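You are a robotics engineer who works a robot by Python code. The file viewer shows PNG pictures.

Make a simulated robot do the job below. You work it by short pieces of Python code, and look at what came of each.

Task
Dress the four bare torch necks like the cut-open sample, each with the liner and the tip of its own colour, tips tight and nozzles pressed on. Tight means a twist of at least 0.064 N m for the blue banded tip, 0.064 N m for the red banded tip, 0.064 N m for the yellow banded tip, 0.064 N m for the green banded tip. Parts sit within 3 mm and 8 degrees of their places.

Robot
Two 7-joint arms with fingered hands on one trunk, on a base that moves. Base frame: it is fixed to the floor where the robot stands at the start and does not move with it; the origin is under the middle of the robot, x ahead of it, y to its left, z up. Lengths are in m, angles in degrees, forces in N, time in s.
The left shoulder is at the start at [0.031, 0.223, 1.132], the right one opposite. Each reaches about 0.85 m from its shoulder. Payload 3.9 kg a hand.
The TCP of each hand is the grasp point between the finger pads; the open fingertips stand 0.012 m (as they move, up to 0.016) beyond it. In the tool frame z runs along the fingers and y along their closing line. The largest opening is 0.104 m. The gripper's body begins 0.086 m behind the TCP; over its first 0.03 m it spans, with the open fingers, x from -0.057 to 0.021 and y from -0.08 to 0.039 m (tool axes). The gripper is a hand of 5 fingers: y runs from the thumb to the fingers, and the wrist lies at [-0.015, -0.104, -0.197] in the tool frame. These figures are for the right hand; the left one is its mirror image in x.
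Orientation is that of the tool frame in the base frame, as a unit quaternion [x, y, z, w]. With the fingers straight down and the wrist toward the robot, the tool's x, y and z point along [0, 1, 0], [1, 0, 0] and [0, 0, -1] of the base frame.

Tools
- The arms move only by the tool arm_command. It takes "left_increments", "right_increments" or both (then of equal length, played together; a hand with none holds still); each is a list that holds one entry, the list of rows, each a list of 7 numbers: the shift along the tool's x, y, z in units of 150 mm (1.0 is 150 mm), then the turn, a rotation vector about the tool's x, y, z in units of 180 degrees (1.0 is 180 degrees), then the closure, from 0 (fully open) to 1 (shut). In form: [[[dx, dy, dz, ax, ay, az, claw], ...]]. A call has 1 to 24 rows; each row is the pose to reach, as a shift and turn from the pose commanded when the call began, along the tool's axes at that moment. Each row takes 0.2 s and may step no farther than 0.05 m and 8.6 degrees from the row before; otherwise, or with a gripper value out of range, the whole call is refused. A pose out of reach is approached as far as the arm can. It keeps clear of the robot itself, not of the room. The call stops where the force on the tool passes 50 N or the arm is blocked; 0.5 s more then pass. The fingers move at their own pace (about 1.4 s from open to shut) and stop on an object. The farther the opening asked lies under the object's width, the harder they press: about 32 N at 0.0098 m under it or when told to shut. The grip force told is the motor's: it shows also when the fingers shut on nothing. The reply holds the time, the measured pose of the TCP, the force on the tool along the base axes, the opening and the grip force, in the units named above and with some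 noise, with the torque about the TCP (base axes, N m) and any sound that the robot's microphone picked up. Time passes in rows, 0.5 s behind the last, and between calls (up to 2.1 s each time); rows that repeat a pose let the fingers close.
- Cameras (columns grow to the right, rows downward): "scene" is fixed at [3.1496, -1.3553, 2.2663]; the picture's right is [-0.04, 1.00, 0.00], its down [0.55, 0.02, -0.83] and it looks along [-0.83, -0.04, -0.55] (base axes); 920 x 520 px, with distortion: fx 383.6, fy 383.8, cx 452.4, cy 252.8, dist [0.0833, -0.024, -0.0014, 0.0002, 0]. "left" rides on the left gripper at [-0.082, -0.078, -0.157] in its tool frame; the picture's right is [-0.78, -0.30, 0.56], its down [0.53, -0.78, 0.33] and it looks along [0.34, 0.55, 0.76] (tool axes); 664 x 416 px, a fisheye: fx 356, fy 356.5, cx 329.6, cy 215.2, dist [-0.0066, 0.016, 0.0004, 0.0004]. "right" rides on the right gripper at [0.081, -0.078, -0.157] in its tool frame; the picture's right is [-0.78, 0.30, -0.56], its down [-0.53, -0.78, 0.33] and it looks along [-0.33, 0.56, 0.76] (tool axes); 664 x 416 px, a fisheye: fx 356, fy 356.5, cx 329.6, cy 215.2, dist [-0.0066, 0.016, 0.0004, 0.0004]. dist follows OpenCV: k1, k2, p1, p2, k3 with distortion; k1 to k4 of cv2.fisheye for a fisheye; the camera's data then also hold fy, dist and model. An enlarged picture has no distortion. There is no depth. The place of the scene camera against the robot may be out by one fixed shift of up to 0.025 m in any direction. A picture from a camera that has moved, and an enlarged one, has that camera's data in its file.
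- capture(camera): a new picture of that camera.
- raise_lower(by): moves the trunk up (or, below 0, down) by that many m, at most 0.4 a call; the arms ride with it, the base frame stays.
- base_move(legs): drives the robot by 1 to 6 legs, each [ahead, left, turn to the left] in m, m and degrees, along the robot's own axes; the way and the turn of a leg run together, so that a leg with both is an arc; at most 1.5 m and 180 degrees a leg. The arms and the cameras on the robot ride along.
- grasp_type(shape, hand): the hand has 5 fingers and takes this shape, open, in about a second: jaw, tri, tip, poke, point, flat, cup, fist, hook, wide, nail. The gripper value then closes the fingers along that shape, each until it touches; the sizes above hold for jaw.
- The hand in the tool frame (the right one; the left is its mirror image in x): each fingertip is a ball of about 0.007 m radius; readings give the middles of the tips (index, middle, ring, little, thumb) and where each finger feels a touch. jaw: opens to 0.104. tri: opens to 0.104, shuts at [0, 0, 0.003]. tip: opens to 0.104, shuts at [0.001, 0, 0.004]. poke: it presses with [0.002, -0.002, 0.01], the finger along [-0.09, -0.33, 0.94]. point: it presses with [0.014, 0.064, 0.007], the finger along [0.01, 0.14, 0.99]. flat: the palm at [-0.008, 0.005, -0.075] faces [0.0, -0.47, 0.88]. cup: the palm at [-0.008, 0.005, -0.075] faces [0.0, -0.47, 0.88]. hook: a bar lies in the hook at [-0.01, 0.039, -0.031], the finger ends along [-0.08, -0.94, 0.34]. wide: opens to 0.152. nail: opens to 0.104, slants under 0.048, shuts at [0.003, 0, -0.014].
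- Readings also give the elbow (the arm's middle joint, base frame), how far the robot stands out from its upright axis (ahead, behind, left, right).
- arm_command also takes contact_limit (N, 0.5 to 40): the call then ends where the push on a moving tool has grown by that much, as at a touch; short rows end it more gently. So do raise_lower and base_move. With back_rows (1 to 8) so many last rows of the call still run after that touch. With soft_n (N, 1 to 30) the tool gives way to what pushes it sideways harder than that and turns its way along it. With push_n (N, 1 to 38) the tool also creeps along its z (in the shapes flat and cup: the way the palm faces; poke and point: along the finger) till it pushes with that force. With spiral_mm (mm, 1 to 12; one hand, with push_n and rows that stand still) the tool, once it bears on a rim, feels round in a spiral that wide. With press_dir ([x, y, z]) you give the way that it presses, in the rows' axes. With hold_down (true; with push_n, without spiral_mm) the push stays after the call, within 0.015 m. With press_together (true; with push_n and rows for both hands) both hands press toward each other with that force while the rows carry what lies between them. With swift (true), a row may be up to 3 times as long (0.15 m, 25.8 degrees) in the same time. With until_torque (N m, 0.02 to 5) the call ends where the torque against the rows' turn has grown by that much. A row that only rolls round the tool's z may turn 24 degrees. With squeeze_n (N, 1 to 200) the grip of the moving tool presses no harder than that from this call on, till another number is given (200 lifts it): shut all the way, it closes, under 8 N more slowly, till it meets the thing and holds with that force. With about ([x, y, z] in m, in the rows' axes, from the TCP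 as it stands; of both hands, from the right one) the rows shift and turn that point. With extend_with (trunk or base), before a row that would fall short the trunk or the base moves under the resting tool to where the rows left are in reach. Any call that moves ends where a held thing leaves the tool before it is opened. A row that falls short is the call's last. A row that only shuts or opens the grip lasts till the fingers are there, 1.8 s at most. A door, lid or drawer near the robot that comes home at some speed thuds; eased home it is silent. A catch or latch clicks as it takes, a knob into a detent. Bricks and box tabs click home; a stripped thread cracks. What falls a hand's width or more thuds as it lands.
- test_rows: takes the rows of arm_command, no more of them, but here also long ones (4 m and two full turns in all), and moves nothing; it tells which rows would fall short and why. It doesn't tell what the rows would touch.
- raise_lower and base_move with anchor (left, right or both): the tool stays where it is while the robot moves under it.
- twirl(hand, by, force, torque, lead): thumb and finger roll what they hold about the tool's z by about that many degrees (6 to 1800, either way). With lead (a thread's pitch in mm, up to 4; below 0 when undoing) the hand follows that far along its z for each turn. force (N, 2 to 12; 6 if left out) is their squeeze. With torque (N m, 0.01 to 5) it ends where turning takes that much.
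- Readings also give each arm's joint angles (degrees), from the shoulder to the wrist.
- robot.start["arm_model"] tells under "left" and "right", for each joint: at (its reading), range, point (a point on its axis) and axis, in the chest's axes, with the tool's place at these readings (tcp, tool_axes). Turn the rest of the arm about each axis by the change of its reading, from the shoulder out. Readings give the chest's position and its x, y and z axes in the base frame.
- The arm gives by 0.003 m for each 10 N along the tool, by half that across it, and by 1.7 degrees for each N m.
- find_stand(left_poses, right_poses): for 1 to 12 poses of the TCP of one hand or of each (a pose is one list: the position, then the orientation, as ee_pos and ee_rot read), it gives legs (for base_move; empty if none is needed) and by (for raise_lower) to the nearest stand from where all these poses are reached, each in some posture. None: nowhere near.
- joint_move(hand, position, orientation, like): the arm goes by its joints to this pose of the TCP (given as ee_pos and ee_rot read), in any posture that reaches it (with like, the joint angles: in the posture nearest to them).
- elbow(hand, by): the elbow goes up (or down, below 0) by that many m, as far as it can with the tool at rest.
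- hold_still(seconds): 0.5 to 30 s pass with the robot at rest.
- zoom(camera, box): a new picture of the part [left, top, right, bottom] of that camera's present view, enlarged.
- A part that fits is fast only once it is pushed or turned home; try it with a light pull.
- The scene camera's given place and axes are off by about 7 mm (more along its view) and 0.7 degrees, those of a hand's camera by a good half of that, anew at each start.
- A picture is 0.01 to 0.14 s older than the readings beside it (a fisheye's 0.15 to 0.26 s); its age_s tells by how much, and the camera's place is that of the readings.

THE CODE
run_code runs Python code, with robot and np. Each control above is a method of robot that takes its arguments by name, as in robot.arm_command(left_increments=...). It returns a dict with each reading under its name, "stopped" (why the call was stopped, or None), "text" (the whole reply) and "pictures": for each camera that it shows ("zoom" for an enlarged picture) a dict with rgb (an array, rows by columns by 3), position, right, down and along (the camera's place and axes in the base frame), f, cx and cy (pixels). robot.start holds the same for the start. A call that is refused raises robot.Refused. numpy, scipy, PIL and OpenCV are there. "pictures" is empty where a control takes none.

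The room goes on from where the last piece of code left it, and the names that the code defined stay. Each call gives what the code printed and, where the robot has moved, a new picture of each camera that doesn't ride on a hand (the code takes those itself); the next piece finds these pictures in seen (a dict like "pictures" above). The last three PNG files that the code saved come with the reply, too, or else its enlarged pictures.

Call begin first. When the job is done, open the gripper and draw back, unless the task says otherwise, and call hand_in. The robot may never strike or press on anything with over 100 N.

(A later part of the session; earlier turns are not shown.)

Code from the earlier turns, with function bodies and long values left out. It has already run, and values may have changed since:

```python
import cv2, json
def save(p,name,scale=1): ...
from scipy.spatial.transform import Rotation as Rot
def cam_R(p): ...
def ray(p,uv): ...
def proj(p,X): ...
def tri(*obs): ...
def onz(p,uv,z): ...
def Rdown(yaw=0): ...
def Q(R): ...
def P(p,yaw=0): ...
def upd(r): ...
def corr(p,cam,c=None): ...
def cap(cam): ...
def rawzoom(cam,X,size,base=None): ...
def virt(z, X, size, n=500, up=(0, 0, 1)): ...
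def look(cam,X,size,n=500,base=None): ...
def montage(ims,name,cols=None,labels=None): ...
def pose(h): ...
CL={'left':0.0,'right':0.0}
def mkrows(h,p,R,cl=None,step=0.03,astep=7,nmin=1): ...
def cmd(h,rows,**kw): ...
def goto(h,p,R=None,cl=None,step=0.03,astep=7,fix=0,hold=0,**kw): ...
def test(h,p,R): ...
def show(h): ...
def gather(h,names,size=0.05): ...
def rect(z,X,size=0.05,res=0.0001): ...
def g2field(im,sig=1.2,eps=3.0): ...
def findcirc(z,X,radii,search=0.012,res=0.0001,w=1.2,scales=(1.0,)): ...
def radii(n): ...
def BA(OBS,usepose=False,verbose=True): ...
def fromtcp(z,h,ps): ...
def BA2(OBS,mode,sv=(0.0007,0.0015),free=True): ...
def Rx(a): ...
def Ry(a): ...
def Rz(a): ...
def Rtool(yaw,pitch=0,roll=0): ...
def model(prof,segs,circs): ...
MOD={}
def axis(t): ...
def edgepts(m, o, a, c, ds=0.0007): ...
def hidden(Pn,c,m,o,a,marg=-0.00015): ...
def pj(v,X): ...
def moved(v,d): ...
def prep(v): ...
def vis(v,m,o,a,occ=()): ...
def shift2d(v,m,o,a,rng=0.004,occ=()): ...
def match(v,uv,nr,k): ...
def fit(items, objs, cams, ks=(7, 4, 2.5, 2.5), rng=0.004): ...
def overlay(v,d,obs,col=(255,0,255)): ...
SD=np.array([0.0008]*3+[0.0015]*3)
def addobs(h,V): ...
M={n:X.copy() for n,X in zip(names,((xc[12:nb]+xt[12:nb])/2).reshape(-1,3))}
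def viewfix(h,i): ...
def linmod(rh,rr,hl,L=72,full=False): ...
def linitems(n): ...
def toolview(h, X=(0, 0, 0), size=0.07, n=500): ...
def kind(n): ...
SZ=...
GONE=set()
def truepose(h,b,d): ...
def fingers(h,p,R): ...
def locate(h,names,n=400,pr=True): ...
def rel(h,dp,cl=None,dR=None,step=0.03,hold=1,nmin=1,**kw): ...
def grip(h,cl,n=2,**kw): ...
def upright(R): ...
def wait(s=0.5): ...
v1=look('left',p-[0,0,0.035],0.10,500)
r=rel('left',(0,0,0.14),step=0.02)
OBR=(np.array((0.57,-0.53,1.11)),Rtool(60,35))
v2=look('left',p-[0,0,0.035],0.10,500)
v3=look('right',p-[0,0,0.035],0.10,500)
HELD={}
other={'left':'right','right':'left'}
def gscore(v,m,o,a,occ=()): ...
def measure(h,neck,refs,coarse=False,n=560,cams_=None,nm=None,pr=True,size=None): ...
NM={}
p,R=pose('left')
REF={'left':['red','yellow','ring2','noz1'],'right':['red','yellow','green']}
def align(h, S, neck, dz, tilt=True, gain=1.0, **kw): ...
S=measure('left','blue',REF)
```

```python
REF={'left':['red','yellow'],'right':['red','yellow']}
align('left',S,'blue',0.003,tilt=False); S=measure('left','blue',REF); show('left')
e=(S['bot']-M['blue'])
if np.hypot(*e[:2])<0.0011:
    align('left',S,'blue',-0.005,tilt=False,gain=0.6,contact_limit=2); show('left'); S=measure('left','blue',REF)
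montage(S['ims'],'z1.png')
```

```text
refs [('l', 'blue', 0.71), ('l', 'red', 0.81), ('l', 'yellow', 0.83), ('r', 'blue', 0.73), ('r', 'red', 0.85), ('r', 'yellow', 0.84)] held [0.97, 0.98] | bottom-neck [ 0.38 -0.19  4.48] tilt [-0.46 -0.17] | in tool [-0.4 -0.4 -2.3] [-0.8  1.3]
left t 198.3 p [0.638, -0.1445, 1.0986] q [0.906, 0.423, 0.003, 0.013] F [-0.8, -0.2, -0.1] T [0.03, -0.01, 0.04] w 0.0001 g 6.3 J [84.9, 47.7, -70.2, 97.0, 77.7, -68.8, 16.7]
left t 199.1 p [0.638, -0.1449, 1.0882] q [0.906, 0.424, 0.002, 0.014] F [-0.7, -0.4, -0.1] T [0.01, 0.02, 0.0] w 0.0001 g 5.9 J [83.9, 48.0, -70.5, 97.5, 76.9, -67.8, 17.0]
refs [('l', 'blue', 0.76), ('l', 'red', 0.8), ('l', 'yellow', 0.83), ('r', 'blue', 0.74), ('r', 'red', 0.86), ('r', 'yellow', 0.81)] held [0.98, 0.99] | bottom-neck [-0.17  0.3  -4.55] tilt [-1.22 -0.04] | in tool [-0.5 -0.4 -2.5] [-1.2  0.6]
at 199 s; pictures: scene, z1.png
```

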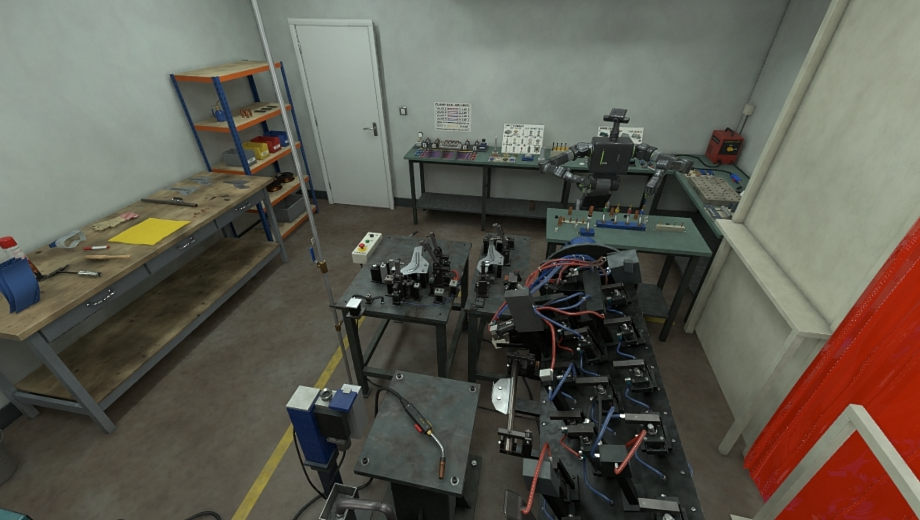

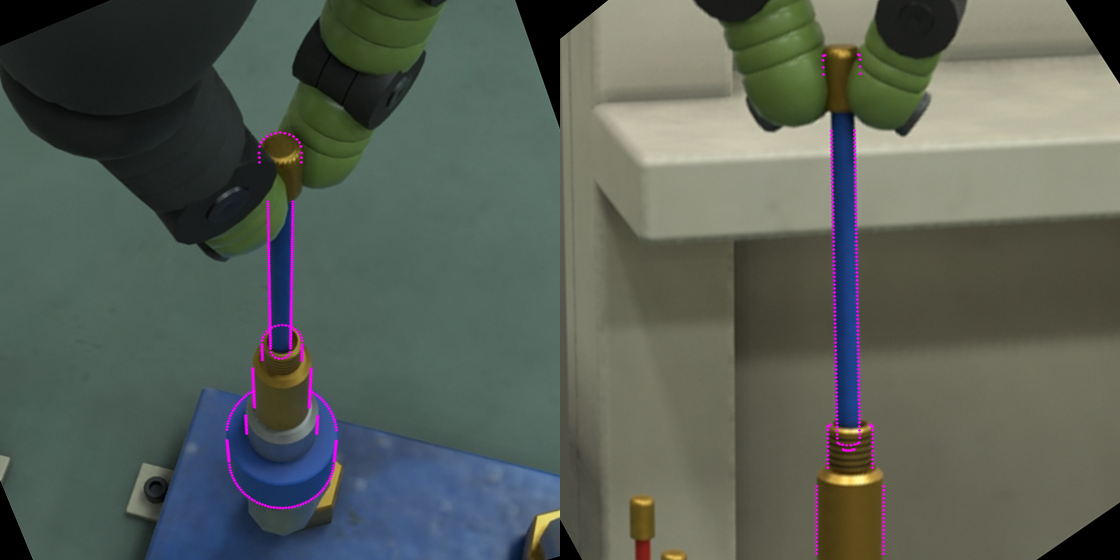

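```python
e=M['blue']-S['o']; print(e)
rel('left',(e[0],e[1],-0.01),step=0.004,contact_limit=3); show('left')
r=rel('left',(0,0,e[2]+0.01+0.0113+0.003),step=0.004,contact_limit=3); show('left'); print(r.get('left_touch'))
ims=[look(c,M['blue']+[0,0,0.005],0.06,500) for c in ['left','right']]; montage(ims,'z1.png')
```

```text
[ 0.0017 -0.0003 -0.0674]
left t 200.2 p [0.6406, -0.143, 1.077] q [0.906, 0.423, 0.002, 0.013] F [0.1, -1.0, 0.0] T [0.01, -0.01, 0.0] w 0.0001 g 6.3 J [82.7, 47.9, -70.7, 97.1, 76.2, -66.7, 16.6]
left t 202.8 p [0.6393, -0.1432, 1.0371] q [0.906, 0.424, 0.003, 0.014] F [-0.9, 0.5, 0.8] T [-0.02, 0.03, -0.04] w 0.0001 g 5.9 J [78.1, 48.5, -71.9, 97.9, 72.6, -62.4, 17.1]
[[-0.0011, 0.0014, 0.0037], None, None, None, [-0.0013, -0.0047, 0.0043]]
at 203 s; pictures: scene, z1.png
```

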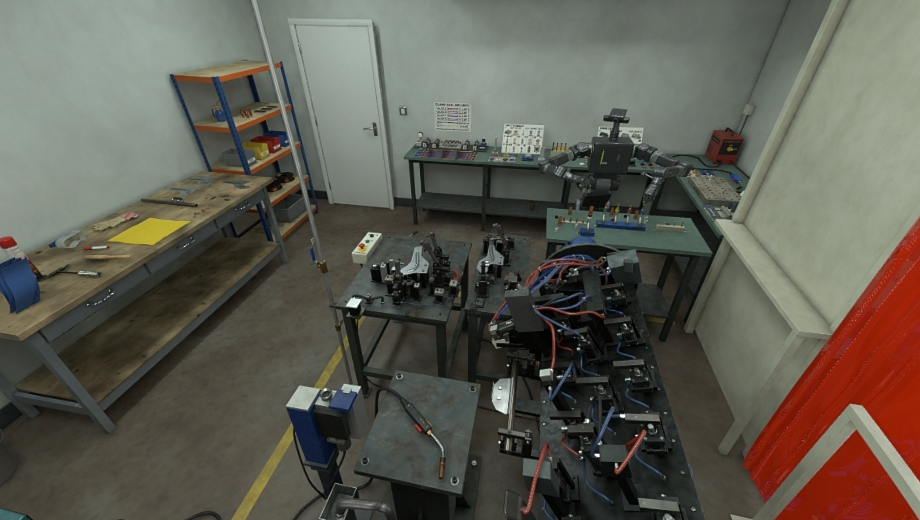

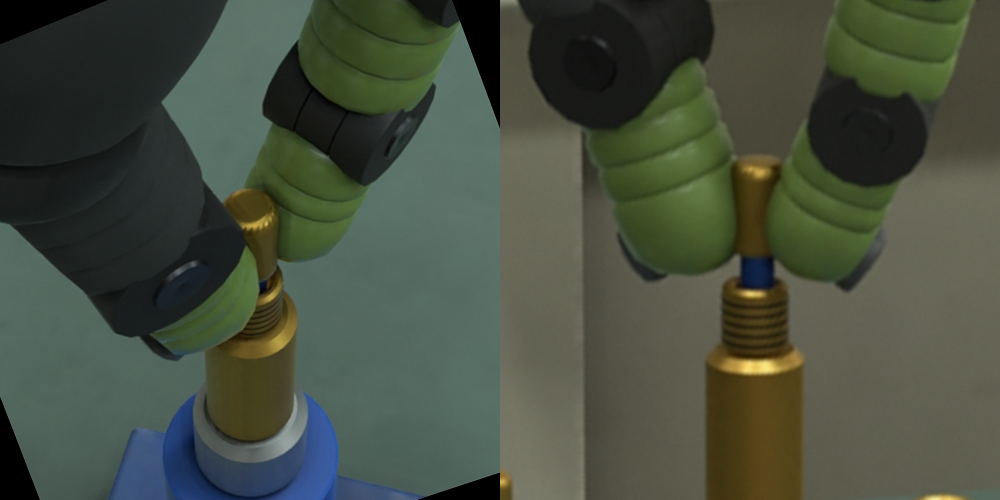

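```python
r=rel('left',(0,0,-0.0045),step=0.0015,contact_limit=3,hold=2); show('left')
ims=[look('right',M['blue']+[0,0,0.005],0.05,400)]
grip('left',0.82,3); rel('left',(0,0,0.03),step=0.01)
ims+=[look(c,M['blue']+[0,0,0.0],0.05,400) for c in ['right','left']]; montage(ims,'z1.png')
```

```text
STOPPED left stopped in row 5 (left hand): the force on the tool changed by as much as was asked; the commanded pose now lies on the row's line, as far along as the tool got
left t 204.4 p [0.6399, -0.1437, 1.034] q [0.906, 0.424, 0.002, 0.014] F [-0.07, -0.14, 3.57] T [0.01, -0.01, 0.01] w 0.0001 g 6.2 J [77.7, 48.5, -71.9, 97.9, 72.4, -62.2, 17.0]
at 208 s; pictures: scene, z1.png
```

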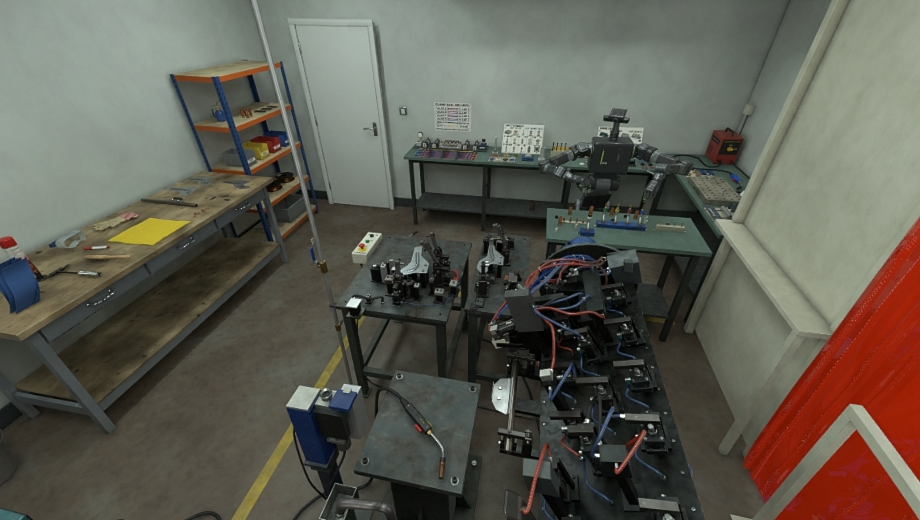

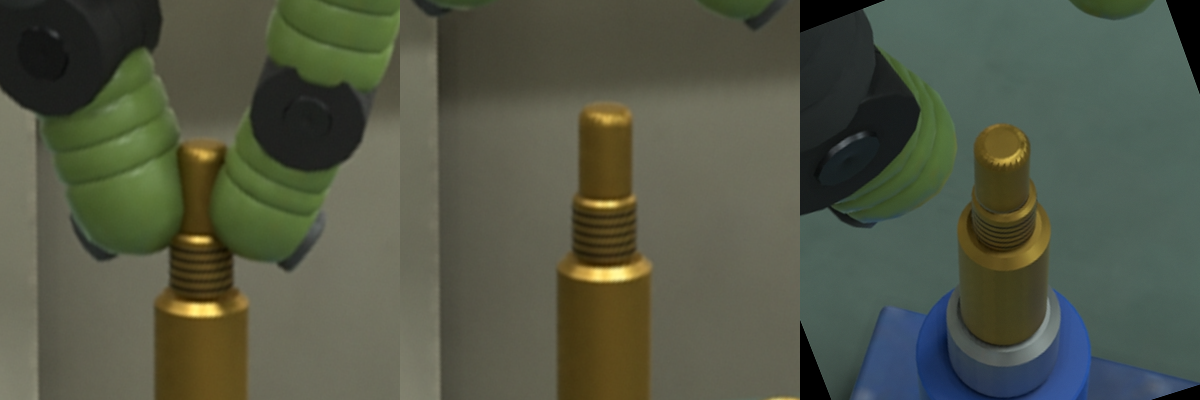

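```python
MOD['neckL']=model([(11.5,2.3),(10.6,3.2),(0.01,3.2),(0,3.4),(-0.6,4),(-9,4),(-9.01,4.2),(-10.8,6),(-32,6),(-34,8),(-46,8),(-46.01,12.6),(-61,12.6),(-61.01,8.5),(-70,8.5)],
   [(-1,4,-8,4),(-11.5,6,-31,6),(-35,8,-45,8),(-47,12.6,-60,12.6)],[(-46.2,12.6,'back'),(-61,12.6,'front')])
NM['blue']=MOD['neckL']
def locate(h,names,n=400,pr=True):
    b=cap(h); p0,R0=truepose(h,b,np.zeros(6)); items=[]; objs={}; fo=fingers(h,p0,R0)
    for nm in names:
        if nm in GONE: continue
        s,dz=SZ[kind(nm)]; v=look(h,M[nm]-[0,0,dz],s,n,b)
        if v is None: continue
        items.append((v,h,nm)); objs[nm]=dict(m=NM.get(nm,MOD[kind(nm)]),o=M[nm],occ=fo,rng=0.004)
    cams={h:dict(d=np.zeros(6),sd=SD)}; info=fit(items,objs,cams)
    bad=[i[1] for i in info if i[2]<0.4]
    if bad and len(bad)<len(items):
        cams={h:dict(d=np.zeros(6),sd=SD)}; info2=fit([i for i in items if i[2] not in bad],objs,cams)
    d=cams[h]['d']; p,R=truepose(h,b,d)
    if pr: print('locate',h,[(i[1],i[2]) for i in info],'d',np.round(d[:3]*1000,1),'true',p,'ax',np.round(np.degrees(R[:2,2]),2))
    return dict(p=p,R=R,d=d,ims=[overlay(v,d,[objs[nm]]) for v,_,nm in items],q={i[1]:i[2] for i in info})
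def approach(h,tgt,refs,R,hover=0.02,tol=0.0007,ztol=0.0012,off=(0,0,0)):
    goto(h,tgt+[0,0,hover],R,hold=1,step=0.02); L=locate(h,refs)
    assert L['q'][refs[0]]>0.45
    T=lambda L: tgt-L['R']@np.array(off)
    e=T(L)-L['p']; rel(h,[e[0],e[1],e[2]*0.3],step=0.008,hold=0); r=rel(h,[0,0,e[2]*0.7+0.003],step=0.006,contact_limit=3); L=locate(h,refs)
    for i in range(4):
        e=T(L)-L['p']
        if r['stopped'] or (np.hypot(*e[:2])<tol and abs(e[2])<ztol): break
        r=rel(h,e*[0.8,0.8,0.8],hold=1,contact_limit=3); L=locate(h,refs)
    print('approach err',np.round((T(L)-L['p'])*1000,2)); return L
def pick_liner(n,neck,yaw=-20,refs=None):
    p,R=pose('left'); goto('left',[p[0],p[1],max(p[2],1.09)],R,cl=0.82)
    goto('left',[M[n][0],M[n][1],1.09],Rdown(yaw),cl=0.82)
    L=approach('left',np.array([M[n][0],M[n][1],0.9225]),[n]+(refs or ['linY','ring3','d1']),Rdown(yaw))
    r=grip('left',1.0,3,squeeze_n=6); print(r['left_touch'],r['left_fingertips'][0],r['left_fingertips'][4],r['left_finger_force'])
    ims=[L['ims'][0],look('left',M[n]-[0,0,0.014],0.045,400)]
    rel('left',(0,0,0.05),step=0.006); GONE.add(n); r=rel('left',(0,0,0.145),step=0.025); print(r.get('left_touch'))
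    HELD['left']=dict(m=MOD['linH'],o=np.array([-0.0005,-0.0005,-0.001]),a=np.array([0,0,-1.]))
    p,R=pose('left'); goto('left',M[neck]+[0,0,0.095],Rdown(-40),step=0.025,hold=3); show('left')
    return ims
ims=pick_liner('linR','red')
REF={'left':['blue','red','yellow','green'],'right':['blue','red','yellow','green']}
S=measure('left','red',REF,coarse=True,n=400); montage(ims+S['ims'],'z1.png')
```

```text
locate left [('linR', 0.92), ('linY', 0.95), ('ring3', 0.78)] d [ 0.6 -0.1 -0.7] true [0.6934 0.1184 0.9411] ax [-0.17  0.01]
locate left [('linR', 1.0), ('linY', 0.96), ('ring3', 0.85)] d [1.6 1.6 1.2] true [0.6928 0.1183 0.9276] ax [-0.16 -0.07]
locate left [('linR', 0.99), ('linY', 0.92), ('ring3', 0.86)] d [-0.5  0.1  0.4] true [0.6928 0.1184 0.9231] ax [-0.06  0.03]
locate left [('linR', 0.98), ('linY', 0.95), ('ring3', 0.8)] d [ 0.6  0.9 -1.9] true [0.6944 0.1177 0.9209] ax [0.   0.01]
locate left [('linR', 0.98), ('linY', 0.96), ('ring3', 0.77)] d [ 1.7 -0.7 -1.4] true [0.6946 0.1175 0.9212] ax [ 0.03 -0.01]
locate left [('linR', 1.0), ('linY', 0.96), ('ring3', 0.83)] d [ 0.  -0.1 -1.8] true [0.6936 0.1176 0.9226] ax [-0.11  0.06]
approach err [-0.03 -0.07 -0.05]
[[-0.0004, 0.0028, 0.0047], None, None, None, [-0.0001, -0.0032, 0.0034]] [-0.0022, 0.0084, 0.005] [-0.0001, -0.0097, 0.0029] 6.0
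[[-0.0023, 0.0035, 0.0055], None, None, None, [-0.002, -0.0027, 0.004]]
left t 227.3 p [0.623, -0.224, 1.1175] q [0.906, 0.423, -0.001, 0.001] F [-0.05, 0.06, 0.09] T [-0.02, 0.03, -0.01] w 0.0001 g 5.7 J [87.2, 36.1, -69.9, 95.6, 72.9, -74.7, 26.3]
refs [('l', 'red', 0.69), ('l', 'blue', 0.74), ('l', 'yellow', 0.79), ('l', 'green', 0.83), ('r', 'red', 0.85), ('r', 'blue', 0.75), ('r', 'yellow', 0.81), ('r', 'green', 0.85)] held [0.94, 0.97] | bottom-neck [-5.18 -0.86 19.44] tilt [ 2.81 -2.08] | in tool [-1.   0.6  1.5] [0.  3.6]
at 227 s; pictures: scene, z1.png
```

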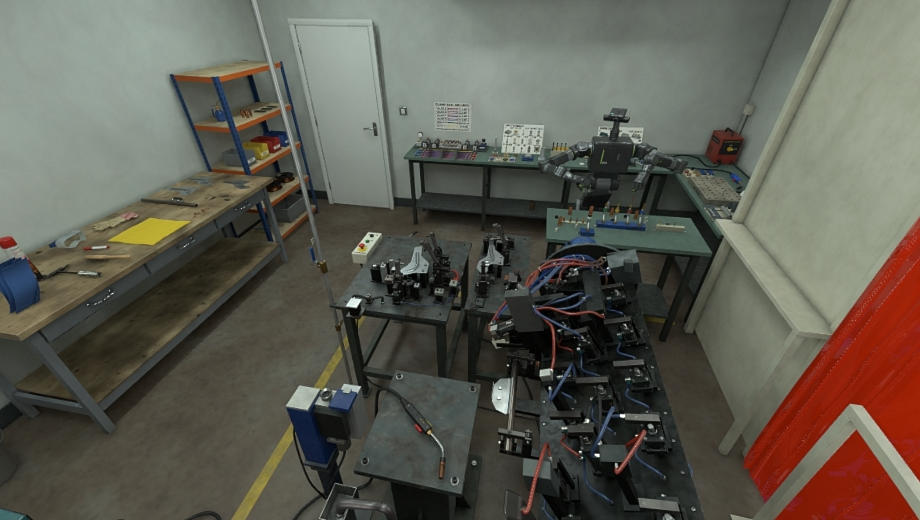

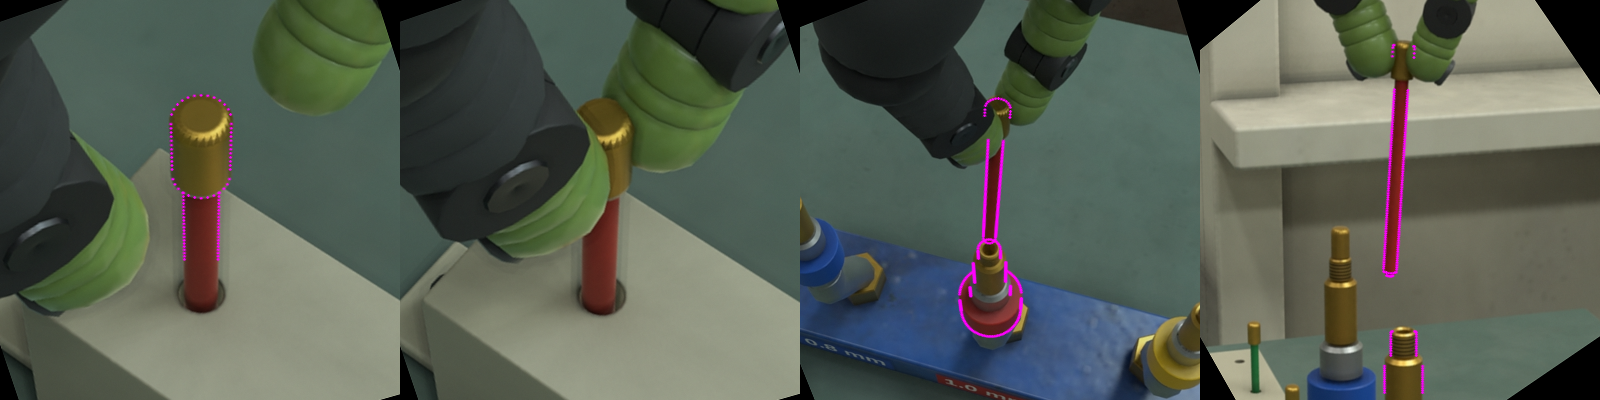

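```python
def start_liner(neck,S):
    align('left',S,neck,0.011); wait(0.5); S=measure('left',neck,REF,n=400)
    align('left',S,neck,0.005,tilt=np.hypot(*S['a'][:2])>0.03); wait(0.5); S=measure('left',neck,REF,n=400)
    for i in range(4):
        e=S['bot']-M[neck]
        if np.hypot(*e[:2])<0.0009 and e[2]<0.006: break
        align('left',S,neck,0.0035,tilt=False,gain=0.7); wait(0.5); S=measure('left',neck,REF,n=400)
    else: return S,False
    r=align('left',S,neck,-0.005,tilt=False,gain=0.6,contact_limit=2); show('left'); S=measure('left',neck,REF,n=400)
    e=S['bot']-M[neck]
    return S,(np.hypot(*e[:2])<0.001 and e[2]<-0.002 and not r['stopped'] and min(S['q'])>0.6)
def feed_liner(neck,S):
    e=M[neck]-S['o']
    r=rel('left',(e[0],e[1],-0.01),step=0.004,contact_limit=3); assert not r['stopped']
    r=rel('left',(0,0,e[2]+0.01+0.0113+0.003),step=0.004,contact_limit=3); show('left'); assert not r['stopped']
    r=rel('left',(0,0,-0.0045),step=0.0015,contact_limit=2.5,hold=2); show('left')
    grip('left',0.82,3); rel('left',(0,0,0.03),step=0.01); NM[neck]=MOD['neckL']
    return [look(c,M[neck],0.05,400) for c in ['right','left']]
S,ok=start_liner('red',S); print(ok); ims=S['ims']
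if ok: ims+=feed_liner('red',S)
montage(ims,'z1.png')
```

```text
refs [('l', 'red', 0.73), ('l', 'blue', 0.75), ('l', 'yellow', 0.81), ('l', 'green', 0.85), ('r', 'red', 0.86), ('r', 'blue', 0.75), ('r', 'yellow', 0.81), ('r', 'green', 0.86)] held [0.98, 0.96] | bottom-neck [-0.15  1.99 12.32] tilt [ 0.   -0.01] | in tool [-1.   0.5  1.4] [0.  3.7]
refs [('l', 'red', 0.74), ('l', 'blue', 0.79), ('l', 'yellow', 0.79), ('l', 'green', 0.86), ('r', 'red', 0.81), ('r', 'blue', 0.7), ('r', 'yellow', 0.81), ('r', 'green', 0.87)] held [0.92, 0.97] | bottom-neck [-0.33 -0.21  4.63] tilt [0.01 0.  ] | in tool [-1.1  0.4  1.4] [0.  3.5]
left t 230.6 p [0.6257, -0.2216, 1.0944] q [0.906, 0.423, 0.013, 0.027] F [0.4, 0.7, -0.4] T [0.02, 0.04, 0.02] w 0.0001 g 6.2 J [83.2, 38.8, -70.1, 99.4, 68.4, -69.5, 27.6]
refs [('l', 'red', 0.75), ('l', 'blue', 0.8), ('l', 'yellow', 0.8), ('l', 'green', 0.83), ('r', 'red', 0.84), ('r', 'blue', 0.7), ('r', 'yellow', 0.8), ('r', 'green', 0.87)] held [0.93, 0.99] | bottom-neck [-0.2   0.23 -1.43] tilt [0.16 0.28] | in tool [-0.9  0.5 -0. ] [0.4 3.6]
False
at 231 s; pictures: scene, z1.png
```

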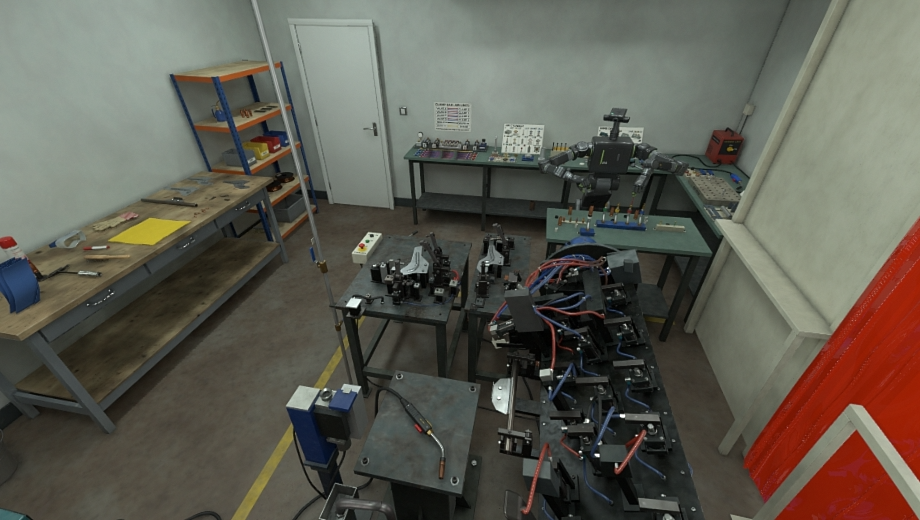

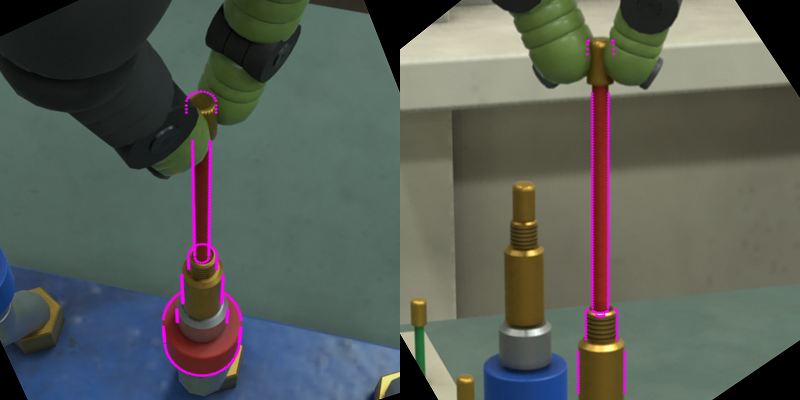

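```python
ims=feed_liner('red',S); montage(ims,'z1.png')
def pick_liner(n,neck,yaw=-20,refs=None):
    p,R=pose('left'); goto('left',[p[0],p[1],max(p[2],1.09)],R,cl=0.82)
    goto('left',[M[n][0],M[n][1],1.09],Rdown(yaw),cl=0.82)
    L=approach('left',np.array([M[n][0],M[n][1],0.9215]),[n]+(refs or ['linY','ring3','d1']),Rdown(yaw))
    r=grip('left',1.0,3,squeeze_n=6); print(r['left_touch'],r['left_fingertips'][0],r['left_fingertips'][4],r['left_finger_force'])
    ims=[L['ims'][0],look('left',M[n]-[0,0,0.014],0.045,400)]
    rel('left',(0,0,0.05),step=0.006); GONE.add(n); r=rel('left',(0,0,0.165),step=0.025); print(r.get('left_touch'))
    HELD['left']=dict(m=MOD['linH'],o=np.array([-0.0005,-0.0005,-0.001]),a=np.array([0,0,-1.]))
    goto('left',M[neck]+[0,0,0.11],Rdown(-40),step=0.025); rel('left',(0,0,-0.015),step=0.008,hold=3); show('left')
    return ims
ims=pick_liner('linY','yellow',refs=['ring3','d1','d2','blue'])
S=measure('left','yellow',REF,coarse=True,n=400); montage(ims+S['ims'],'z2.png')
```

```text
left t 234.5 p [0.6254, -0.2216, 1.0374] q [0.906, 0.422, 0.013, 0.027] F [-1.7, 0.1, 0.3] T [0.0, 0.01, -0.01] w 0.0001 g 6.0 J [78.3, 39.5, -73.4, 99.9, 63.5, -63.7, 28.8]
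STOPPED left stopped in row 3 (left hand): the force on the tool changed by as much as was asked; the commanded pose now lies on the row's line, as far along as the tool got
left t 235.7 p [0.6247, -0.2219, 1.0374] q [0.906, 0.422, 0.013, 0.029] F [-1.0, 0.4, 1.3] T [0.03, -0.01, -0.01] w 0.0001 g 5.9 J [78.2, 39.5, -73.4, 100.0, 63.4, -63.7, 28.9]
locate left [('linY', 0.86), ('d1', 0.55), ('d2', 0.72), ('blue', 0.94)] d [ 0.6 -0.  -1.2] true [ 0.6704 -0.0158  0.9389] ax [-0.16  0.45]
locate left [('linY', 0.97), ('d1', 0.43), ('blue', 0.87)] d [ 0.1 -0.6  0.3] true [ 0.6701 -0.0176  0.9275] ax [0.13 0.06]
locate left [('linY', 0.96), ('d1', 0.4), ('blue', 0.88)] d [ 0.7 -1.1  0.9] true [ 0.6706 -0.0165  0.9234] ax [-0.14  0.21]
locate left [('linY', 0.98), ('d1', 0.41), ('blue', 0.89)] d [ 0.  -1.1 -2.3] true [ 0.67   -0.0154  0.9188] ax [-0.27  0.35]
locate left [('linY', 0.95), ('d1', 0.43), ('d2', 0.72), ('blue', 0.89)] d [ 0.2 -0.5 -2.7] true [ 0.6701 -0.0154  0.9206] ax [-0.12  0.21]
approach err [ 0.53 -0.17  0.94]
[[-0.0011, 0.0054, 0.0044], None, None, None, [0.0008, -0.0011, 0.003]] [-0.0009, 0.0104, 0.0042] [0.0006, -0.0072, 0.0033] 5.5
[[-0.0006, 0.0048, 0.0044], None, None, None, [-0.0001, -0.001, 0.0026]]
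left t 258.3 p [0.6113, -0.302, 1.1178] q [0.906, 0.423, -0.002, 0.0] F [0.01, -0.01, -0.49] T [0.0, 0.03, 0.05] w 0.0025 g 5.8 J [88.2, 24.7, -72.0, 91.7, 68.2, -76.0, 33.7]
refs [('l', 'yellow', 0.77), ('l', 'red', 0.75), ('l', 'green', 0.74), ('r', 'yellow', 0.86), ('r', 'blue', 0.75), ('r', 'red', 0.86), ('r', 'green', 0.89)] held [0.96, 0.94] | bottom-neck [-1.01 -1.31 21.23] tilt [ 1.43 -0.52] | in tool [ 0.   2.1 -0.5] [0.5 1.3]
at 258 s; pictures: scene, z1.png, z2.png
```

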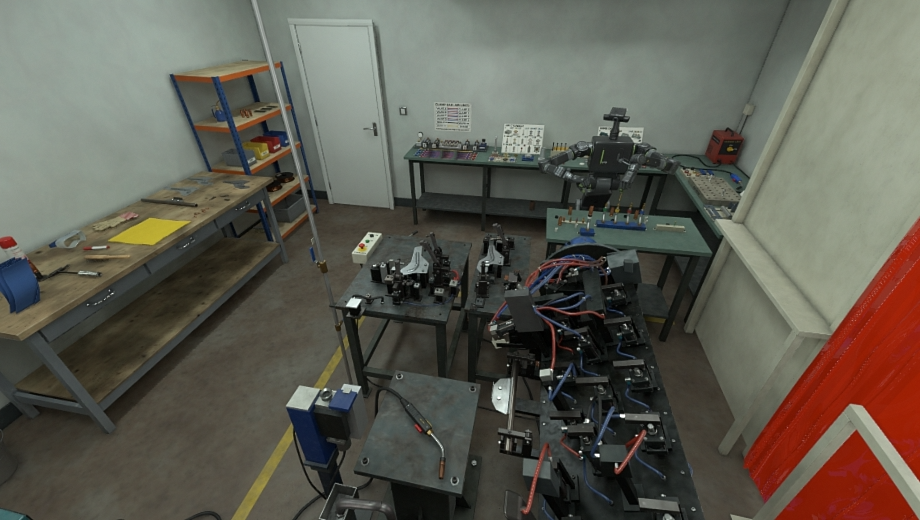

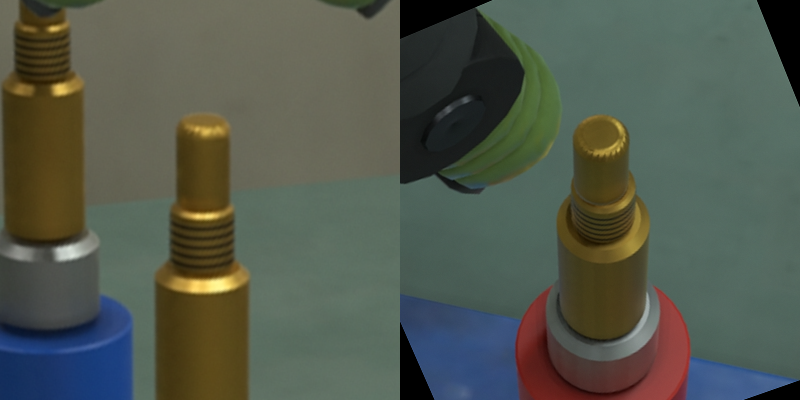

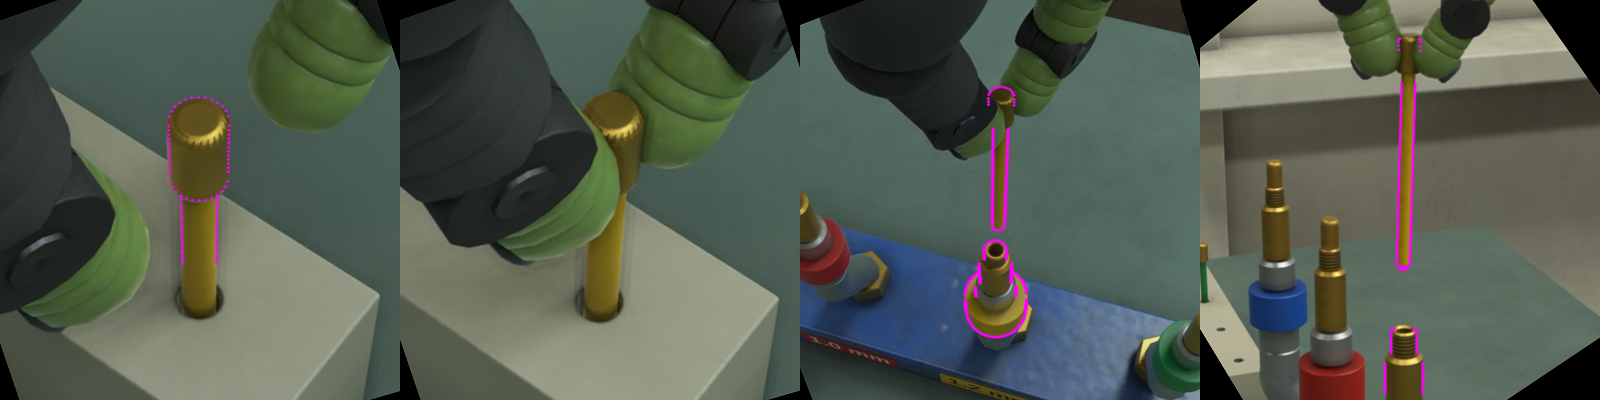

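```python
def start_liner(neck,S):
    align('left',S,neck,0.011); wait(0.5); S=measure('left',neck,REF,n=400)
    align('left',S,neck,0.005,tilt=np.hypot(*S['a'][:2])>0.03); wait(0.5); S=measure('left',neck,REF,n=400)
    for i in range(4):
        e=S['bot']-M[neck]
        if np.hypot(*e[:2])<0.0009 and e[2]<0.006: break
        align('left',S,neck,0.0035,tilt=False,gain=0.7); wait(0.5); S=measure('left',neck,REF,n=400)
    else: return S,False
    r=align('left',S,neck,-0.007,tilt=False,gain=0.6,contact_limit=2); show('left'); S=measure('left',neck,REF,n=400)
    e=S['bot']-M[neck]
    return S,(np.hypot(*e[:2])<0.001 and e[2]<-0.002 and not r['stopped'] and min(S['q'])>0.6)
S,ok=start_liner('yellow',S); print(ok); ims=S['ims']
if ok: ims+=feed_liner('yellow',S)
montage(ims,'z1.png')
```

```text
refs [('l', 'yellow', 0.77), ('l', 'red', 0.76), ('l', 'green', 0.81), ('r', 'yellow', 0.86), ('r', 'blue', 0.75), ('r', 'red', 0.85), ('r', 'green', 0.87)] held [0.96, 0.97] | bottom-neck [ 0.88 -0.23 11.99] tilt [ 0.12 -0.21] | in tool [ 0.1  2.2 -0.6] [0.6 1.4]
refs [('l', 'yellow', 0.8), ('l', 'red', 0.77), ('l', 'green', 0.84), ('r', 'yellow', 0.85), ('r', 'blue', 0.7), ('r', 'red', 0.85), ('r', 'green', 0.87)] held [0.93, 0.98] | bottom-neck [0.65 1.14 4.76] tilt [ 0.03 -0.09] | in tool [ 0.1  2.  -0.6] [0.6 1.3]
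refs [('l', 'yellow', 0.76), ('l', 'red', 0.8), ('l', 'green', 0.84), ('r', 'yellow', 0.8), ('r', 'blue', 0.75), ('r', 'red', 0.85), ('r', 'green', 0.85)] held [0.94, 0.97] | bottom-neck [-0.05 -0.46  4.57] tilt [-0.05 -0.17] | in tool [ 0.   2.  -0.6] [0.5 1.2]
left t 263.2 p [0.6093, -0.2992, 1.0891] q [0.906, 0.423, 0.008, 0.006] F [0.1, 1.0, 0.1] T [-0.03, -0.01, -0.01] w 0.0025 g 6.2 J [84.9, 26.2, -73.3, 94.7, 63.9, -73.2, 35.3]
refs [('l', 'yellow', 0.78), ('l', 'red', 0.81), ('l', 'green', 0.81), ('r', 'yellow', 0.8), ('r', 'blue', 0.75), ('r', 'red', 0.85), ('r', 'green', 0.87)] held [0.9, 0.99] | bottom-neck [-0.08  0.14 -7.7 ] tilt [-0.42 -0.26] | in tool [-0.   2.  -0.8] [0.2 1.1]
True
left t 266.6 p [0.6106, -0.3007, 1.0391] q [0.906, 0.423, 0.008, 0.006] F [-0.3, 0.8, 0.0] T [0.0, -0.02, 0.0] w 0.0023 g 5.9 J [79.8, 26.5, -75.3, 95.0, 59.0, -69.1, 36.0]
left t 267.8 p [0.6103, -0.3009, 1.0356] q [0.906, 0.423, 0.008, 0.006] F [-1.8, -0.2, 0.95] T [0.02, -0.02, 0.0] w 0.0026 g 5.9 J [79.3, 26.6, -75.4, 94.8, 58.8, -68.7, 35.9]
at 271 s; pictures: scene, z1.png
```

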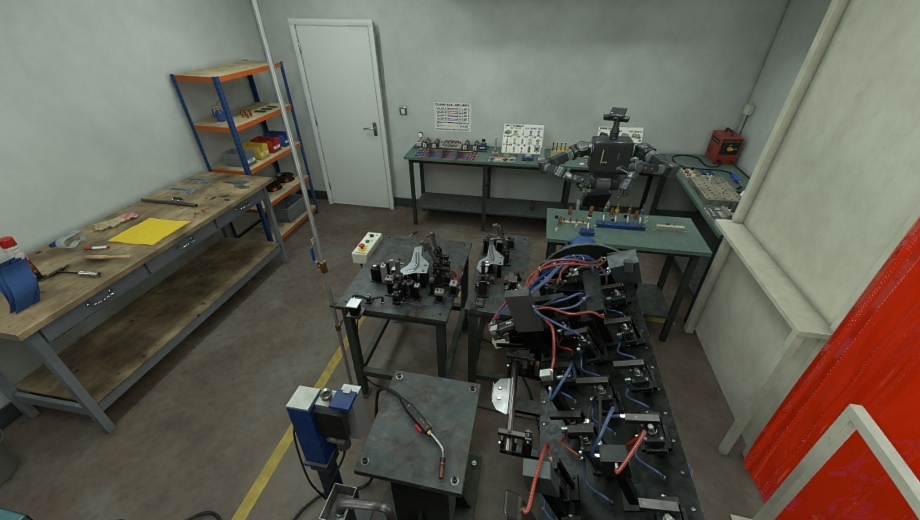

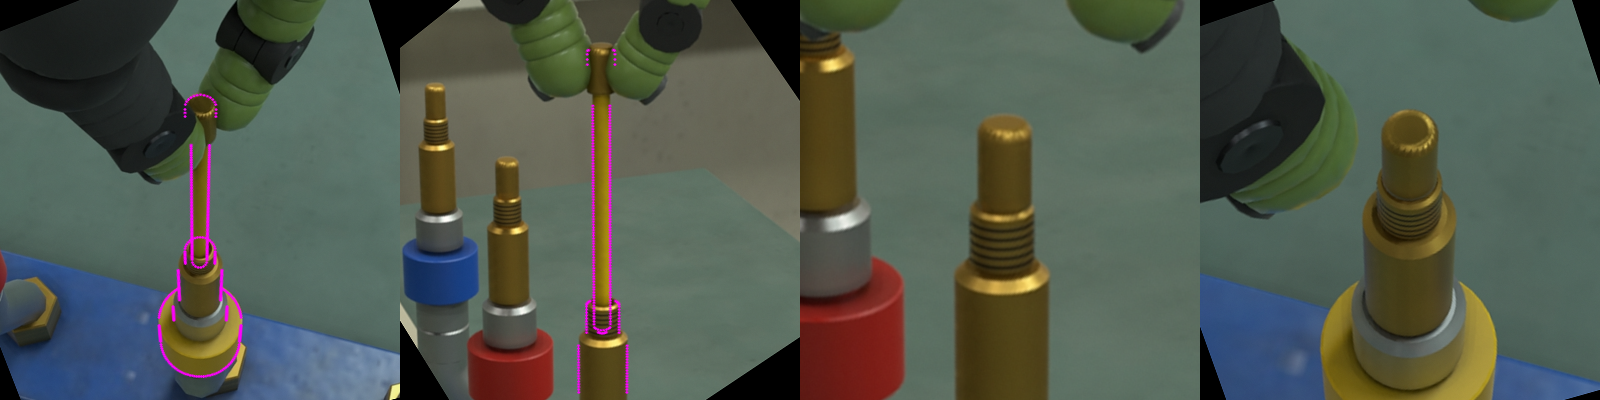

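```python
OBR2=(np.array((0.555,-0.59,1.11)),Rtool(60,35))
print(test('right',*OBR2).split('\n')[0]); goto('right',*OBR2)
ims=pick_liner('linG','green',refs=['ring3','d1','d2','blue'])
S=measure('left','green',REF,coarse=True,n=400); montage(ims+S['ims'],'z1.png')
if min(S['q'])>0.7:
    S,ok=start_liner('green',S); print(ok); ims=S['ims']
    if ok: ims+=feed_liner('green',S)
    montage(ims,'z2.png')
```

```text
every row is in reach
locate left [('linG', 0.95), ('ring3', 0.87), ('d1', 0.69)] d [ 0.9 -0.3 -0.7] true [0.6848 0.072  0.9447] ax [0.1  0.22]
locate left [('linG', 0.97), ('ring3', 0.88), ('d1', 0.61)] d [ 0.5 -0.4  0.5] true [0.6861 0.0716 0.9261] ax [0.26 0.13]
locate left [('linG', 0.95), ('ring3', 0.89), ('d1', 0.62)] d [-1.  -0.   0.3] true [0.6868 0.0725 0.9211] ax [0.11 0.04]
locate left [('linG', 0.98), ('ring3', 0.87), ('d1', 0.59)] d [-0.5 -2.  -1.7] true [0.6856 0.072  0.92  ] ax [0.19 0.09]
locate left [('linG', 0.8), ('ring3', 0.84), ('d1', 0.63)] d [-0.4 -1.2 -1.7] true [0.6852 0.0733 0.9214] ax [0.61 0.26]
approach err [ 0.51 -0.26  0.07]
[[-0.0018, 0.0028, 0.0036], None, None, None, [0.0005, -0.0028, 0.0021]] [-0.0021, 0.0081, 0.0036] [0.0, -0.0094, 0.0011] 5.9
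[[-0.0012, 0.0025, 0.0027], None, None, None, [0.0002, -0.0028, 0.004]]
left t 294.9 p [0.5923, -0.3824, 1.1218] q [0.906, 0.422, 0.001, 0.0] F [0.08, -0.26, 0.05] T [0.0, 0.01, 0.04] w 0.0062 g 6.1 J [91.1, 12.5, -74.4, 84.7, 65.6, -76.6, 39.1]
refs [('l', 'green', 0.73), ('l', 'yellow', 0.83), ('r', 'green', 0.87), ('r', 'blue', 0.69), ('r', 'red', 0.83), ('r', 'yellow', 0.81)] held [0.97, 0.97] | bottom-neck [-5.85 -0.23 25.58] tilt [ 1.38 -1.96] | in tool [-0.4 -0.  -2.4] [-0.2  2.4]
refs [('l', 'green', 0.79), ('l', 'yellow', 0.82), ('r', 'green', 0.84), ('r', 'blue', 0.69), ('r', 'red', 0.84), ('r', 'yellow', 0.8)] held [0.95, 0.97] | bottom-neck [ 0.71 -0.3  10.1 ] tilt [ 0.27 -0.17] | in tool [-0.5 -0.  -2.2] [-0.4  2.4]
refs [('l', 'green', 0.79), ('l', 'yellow', 0.79), ('r', 'green', 0.88), ('r', 'blue', 0.69), ('r', 'red', 0.83), ('r', 'yellow', 0.84)] held [0.95, 0.97] | bottom-neck [ 1.57 -1.15  3.81] tilt [-0.39  0.22] | in tool [-0.8  0.2 -1.8] [-0.5  1.6]
refs [('l', 'green', 0.78), ('l', 'yellow', 0.81), ('r', 'green', 0.86), ('r', 'blue', 0.69), ('r', 'red', 0.83), ('r', 'yellow', 0.83)] held [0.93, 0.97] | bottom-neck [ 1.37 -0.56  3.84] tilt [-0.25  0.31] | in tool [-0.8  0.  -1.9] [-0.3  1.6]
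refs [('l', 'green', 0.76), ('l', 'yellow', 0.82), ('r', 'green', 0.87), ('r', 'blue', 0.69), ('r', 'red', 0.85), ('r', 'yellow', 0.81)] held [0.93, 0.97] | bottom-neck [1.58 0.22 3.14] tilt [-1.11  0.92] | in tool [-0.2  0.3 -1.9] [-0.3  0.7]
refs [('l', 'green', 0.79), ('l', 'yellow', 0.82), ('r', 'green', 0.86), ('r', 'blue', 0.69), ('r', 'red', 0.81), ('r', 'yellow', 0.83)] held [0.95, 0.97] | bottom-neck [ 0.49 -0.34  4.33] tilt [-1.    1.14] | in tool [-0.3 -0.  -1.9] [-0.2  0.5]
left t 302.6 p [0.5953, -0.3773, 1.0905] q [0.907, 0.421, 0.003, 0.018] F [0.2, 0.1, -0.1] T [0.03, 0.04, 0.01] w 0.0038 g 5.8 J [86.9, 15.0, -75.4, 88.2, 61.4, -72.7, 40.8]
refs [('l', 'green', 0.79), ('l', 'yellow', 0.84), ('r', 'green', 0.88), ('r', 'blue', 0.68), ('r', 'red', 0.84), ('r', 'yellow', 0.84)] held [0.94, 0.99] | bottom-neck [-0.07  0.11 -6.31] tilt [-0.53  1.96] | in tool [ 0.2  0.4 -1.3] [0.9 0.6]
True
left t 306.2 p [0.5965, -0.3799, 1.0384] q [0.907, 0.421, 0.002, 0.019] F [1.1, 0.5, -0.7] T [0.03, 0.0, 0.02] w 0.004 g 6.0 J [82.4, 15.3, -78.8, 88.5, 56.9, -68.3, 42.5]
left t 307.4 p [0.5962, -0.3814, 1.0334] q [0.907, 0.421, 0.003, 0.018] F [0.11, 1.21, 0.96] T [0.0, -0.01, 0.02] w 0.004 g 5.5 J [82.1, 15.2, -78.9, 88.2, 56.5, -67.9, 42.4]
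at 311 s; pictures: scene, z1.png, z2.png
```

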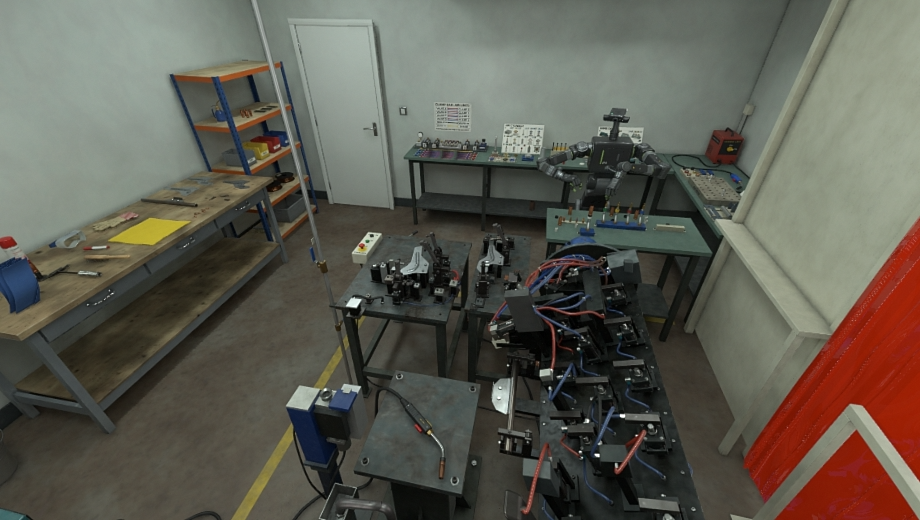

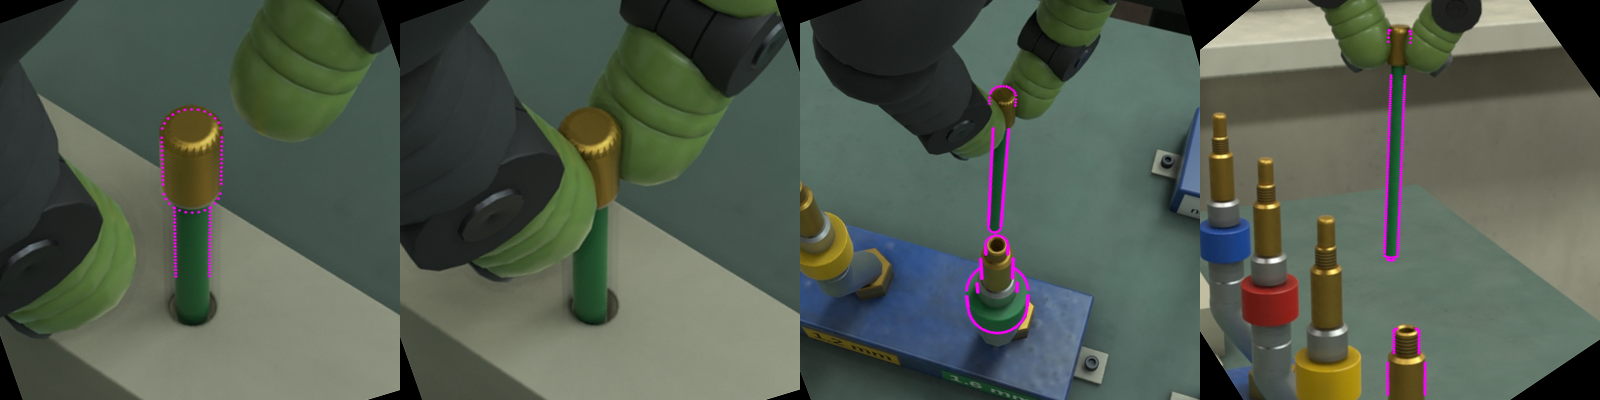

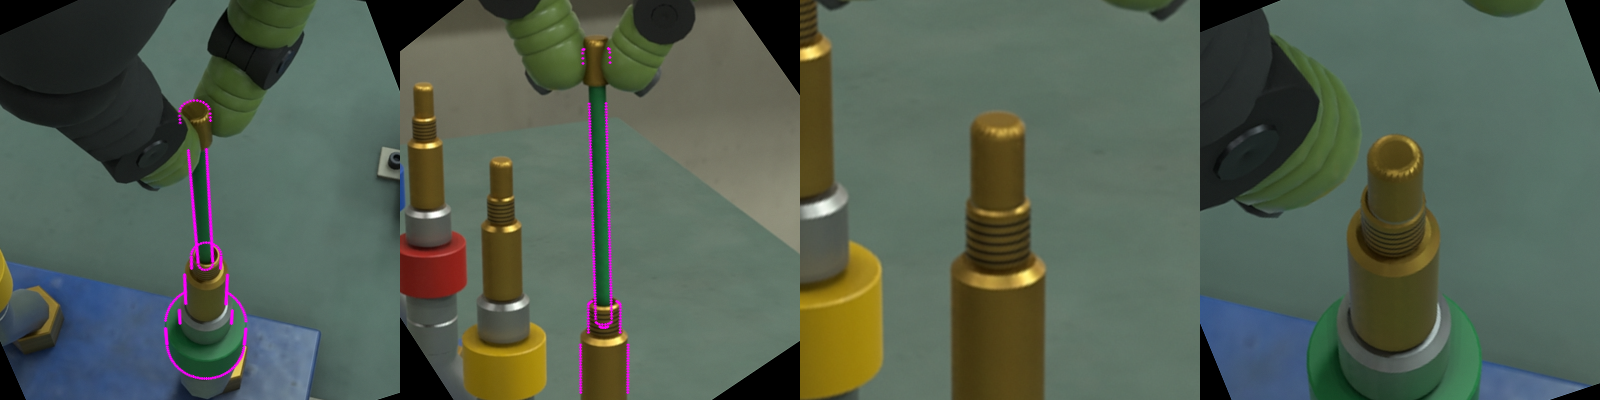

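```python
goto('left',(0.60,-0.27,1.10),Rdown(-30))
r=upd(robot.grasp_type(shape='tri',hand='left')); CL['left']=0; print(r['left_fingertips'],r['left_width'])
for c in [0.6,0.75,0.82]:
    r=grip('left',c,3); print(c,r['left_fingertips'],r['left_width'])
r=grip('left',0.75,3)
p,R=pose('left'); montage([look('right',p+[0,0,0.03],0.13,500),look('left',p,0.09,500)],'z1.png')
```

```text
[[-0.0082, 0.0574, 0.0024], [0.0083, 0.0551, 0.0043], [0.0252, -0.0073, -0.056], [0.0354, -0.0096, -0.0616], [-0.0001, -0.0589, 0.0022]] 0.101
0.6 [[-0.0094, 0.0275, 0.0042], [0.0083, 0.0271, 0.0044], [0.0249, -0.0061, -0.0554], [0.0354, -0.0078, -0.0623], [0.0, -0.0293, 0.0033]] 0.0418
0.75 [[-0.0092, 0.0205, 0.0028], [0.0097, 0.0197, 0.0035], [0.0249, -0.0061, -0.0554], [0.0351, -0.0074, -0.0619], [-0.0008, -0.0213, 0.0029]] 0.0276
0.82 [[-0.0089, 0.016, 0.0047], [0.0089, 0.0156, 0.004], [0.0249, -0.0061, -0.0554], [0.0362, -0.0082, -0.062], [0.0005, -0.0167, 0.0037]] 0.0196
at 319 s; pictures: scene, z1.png
```

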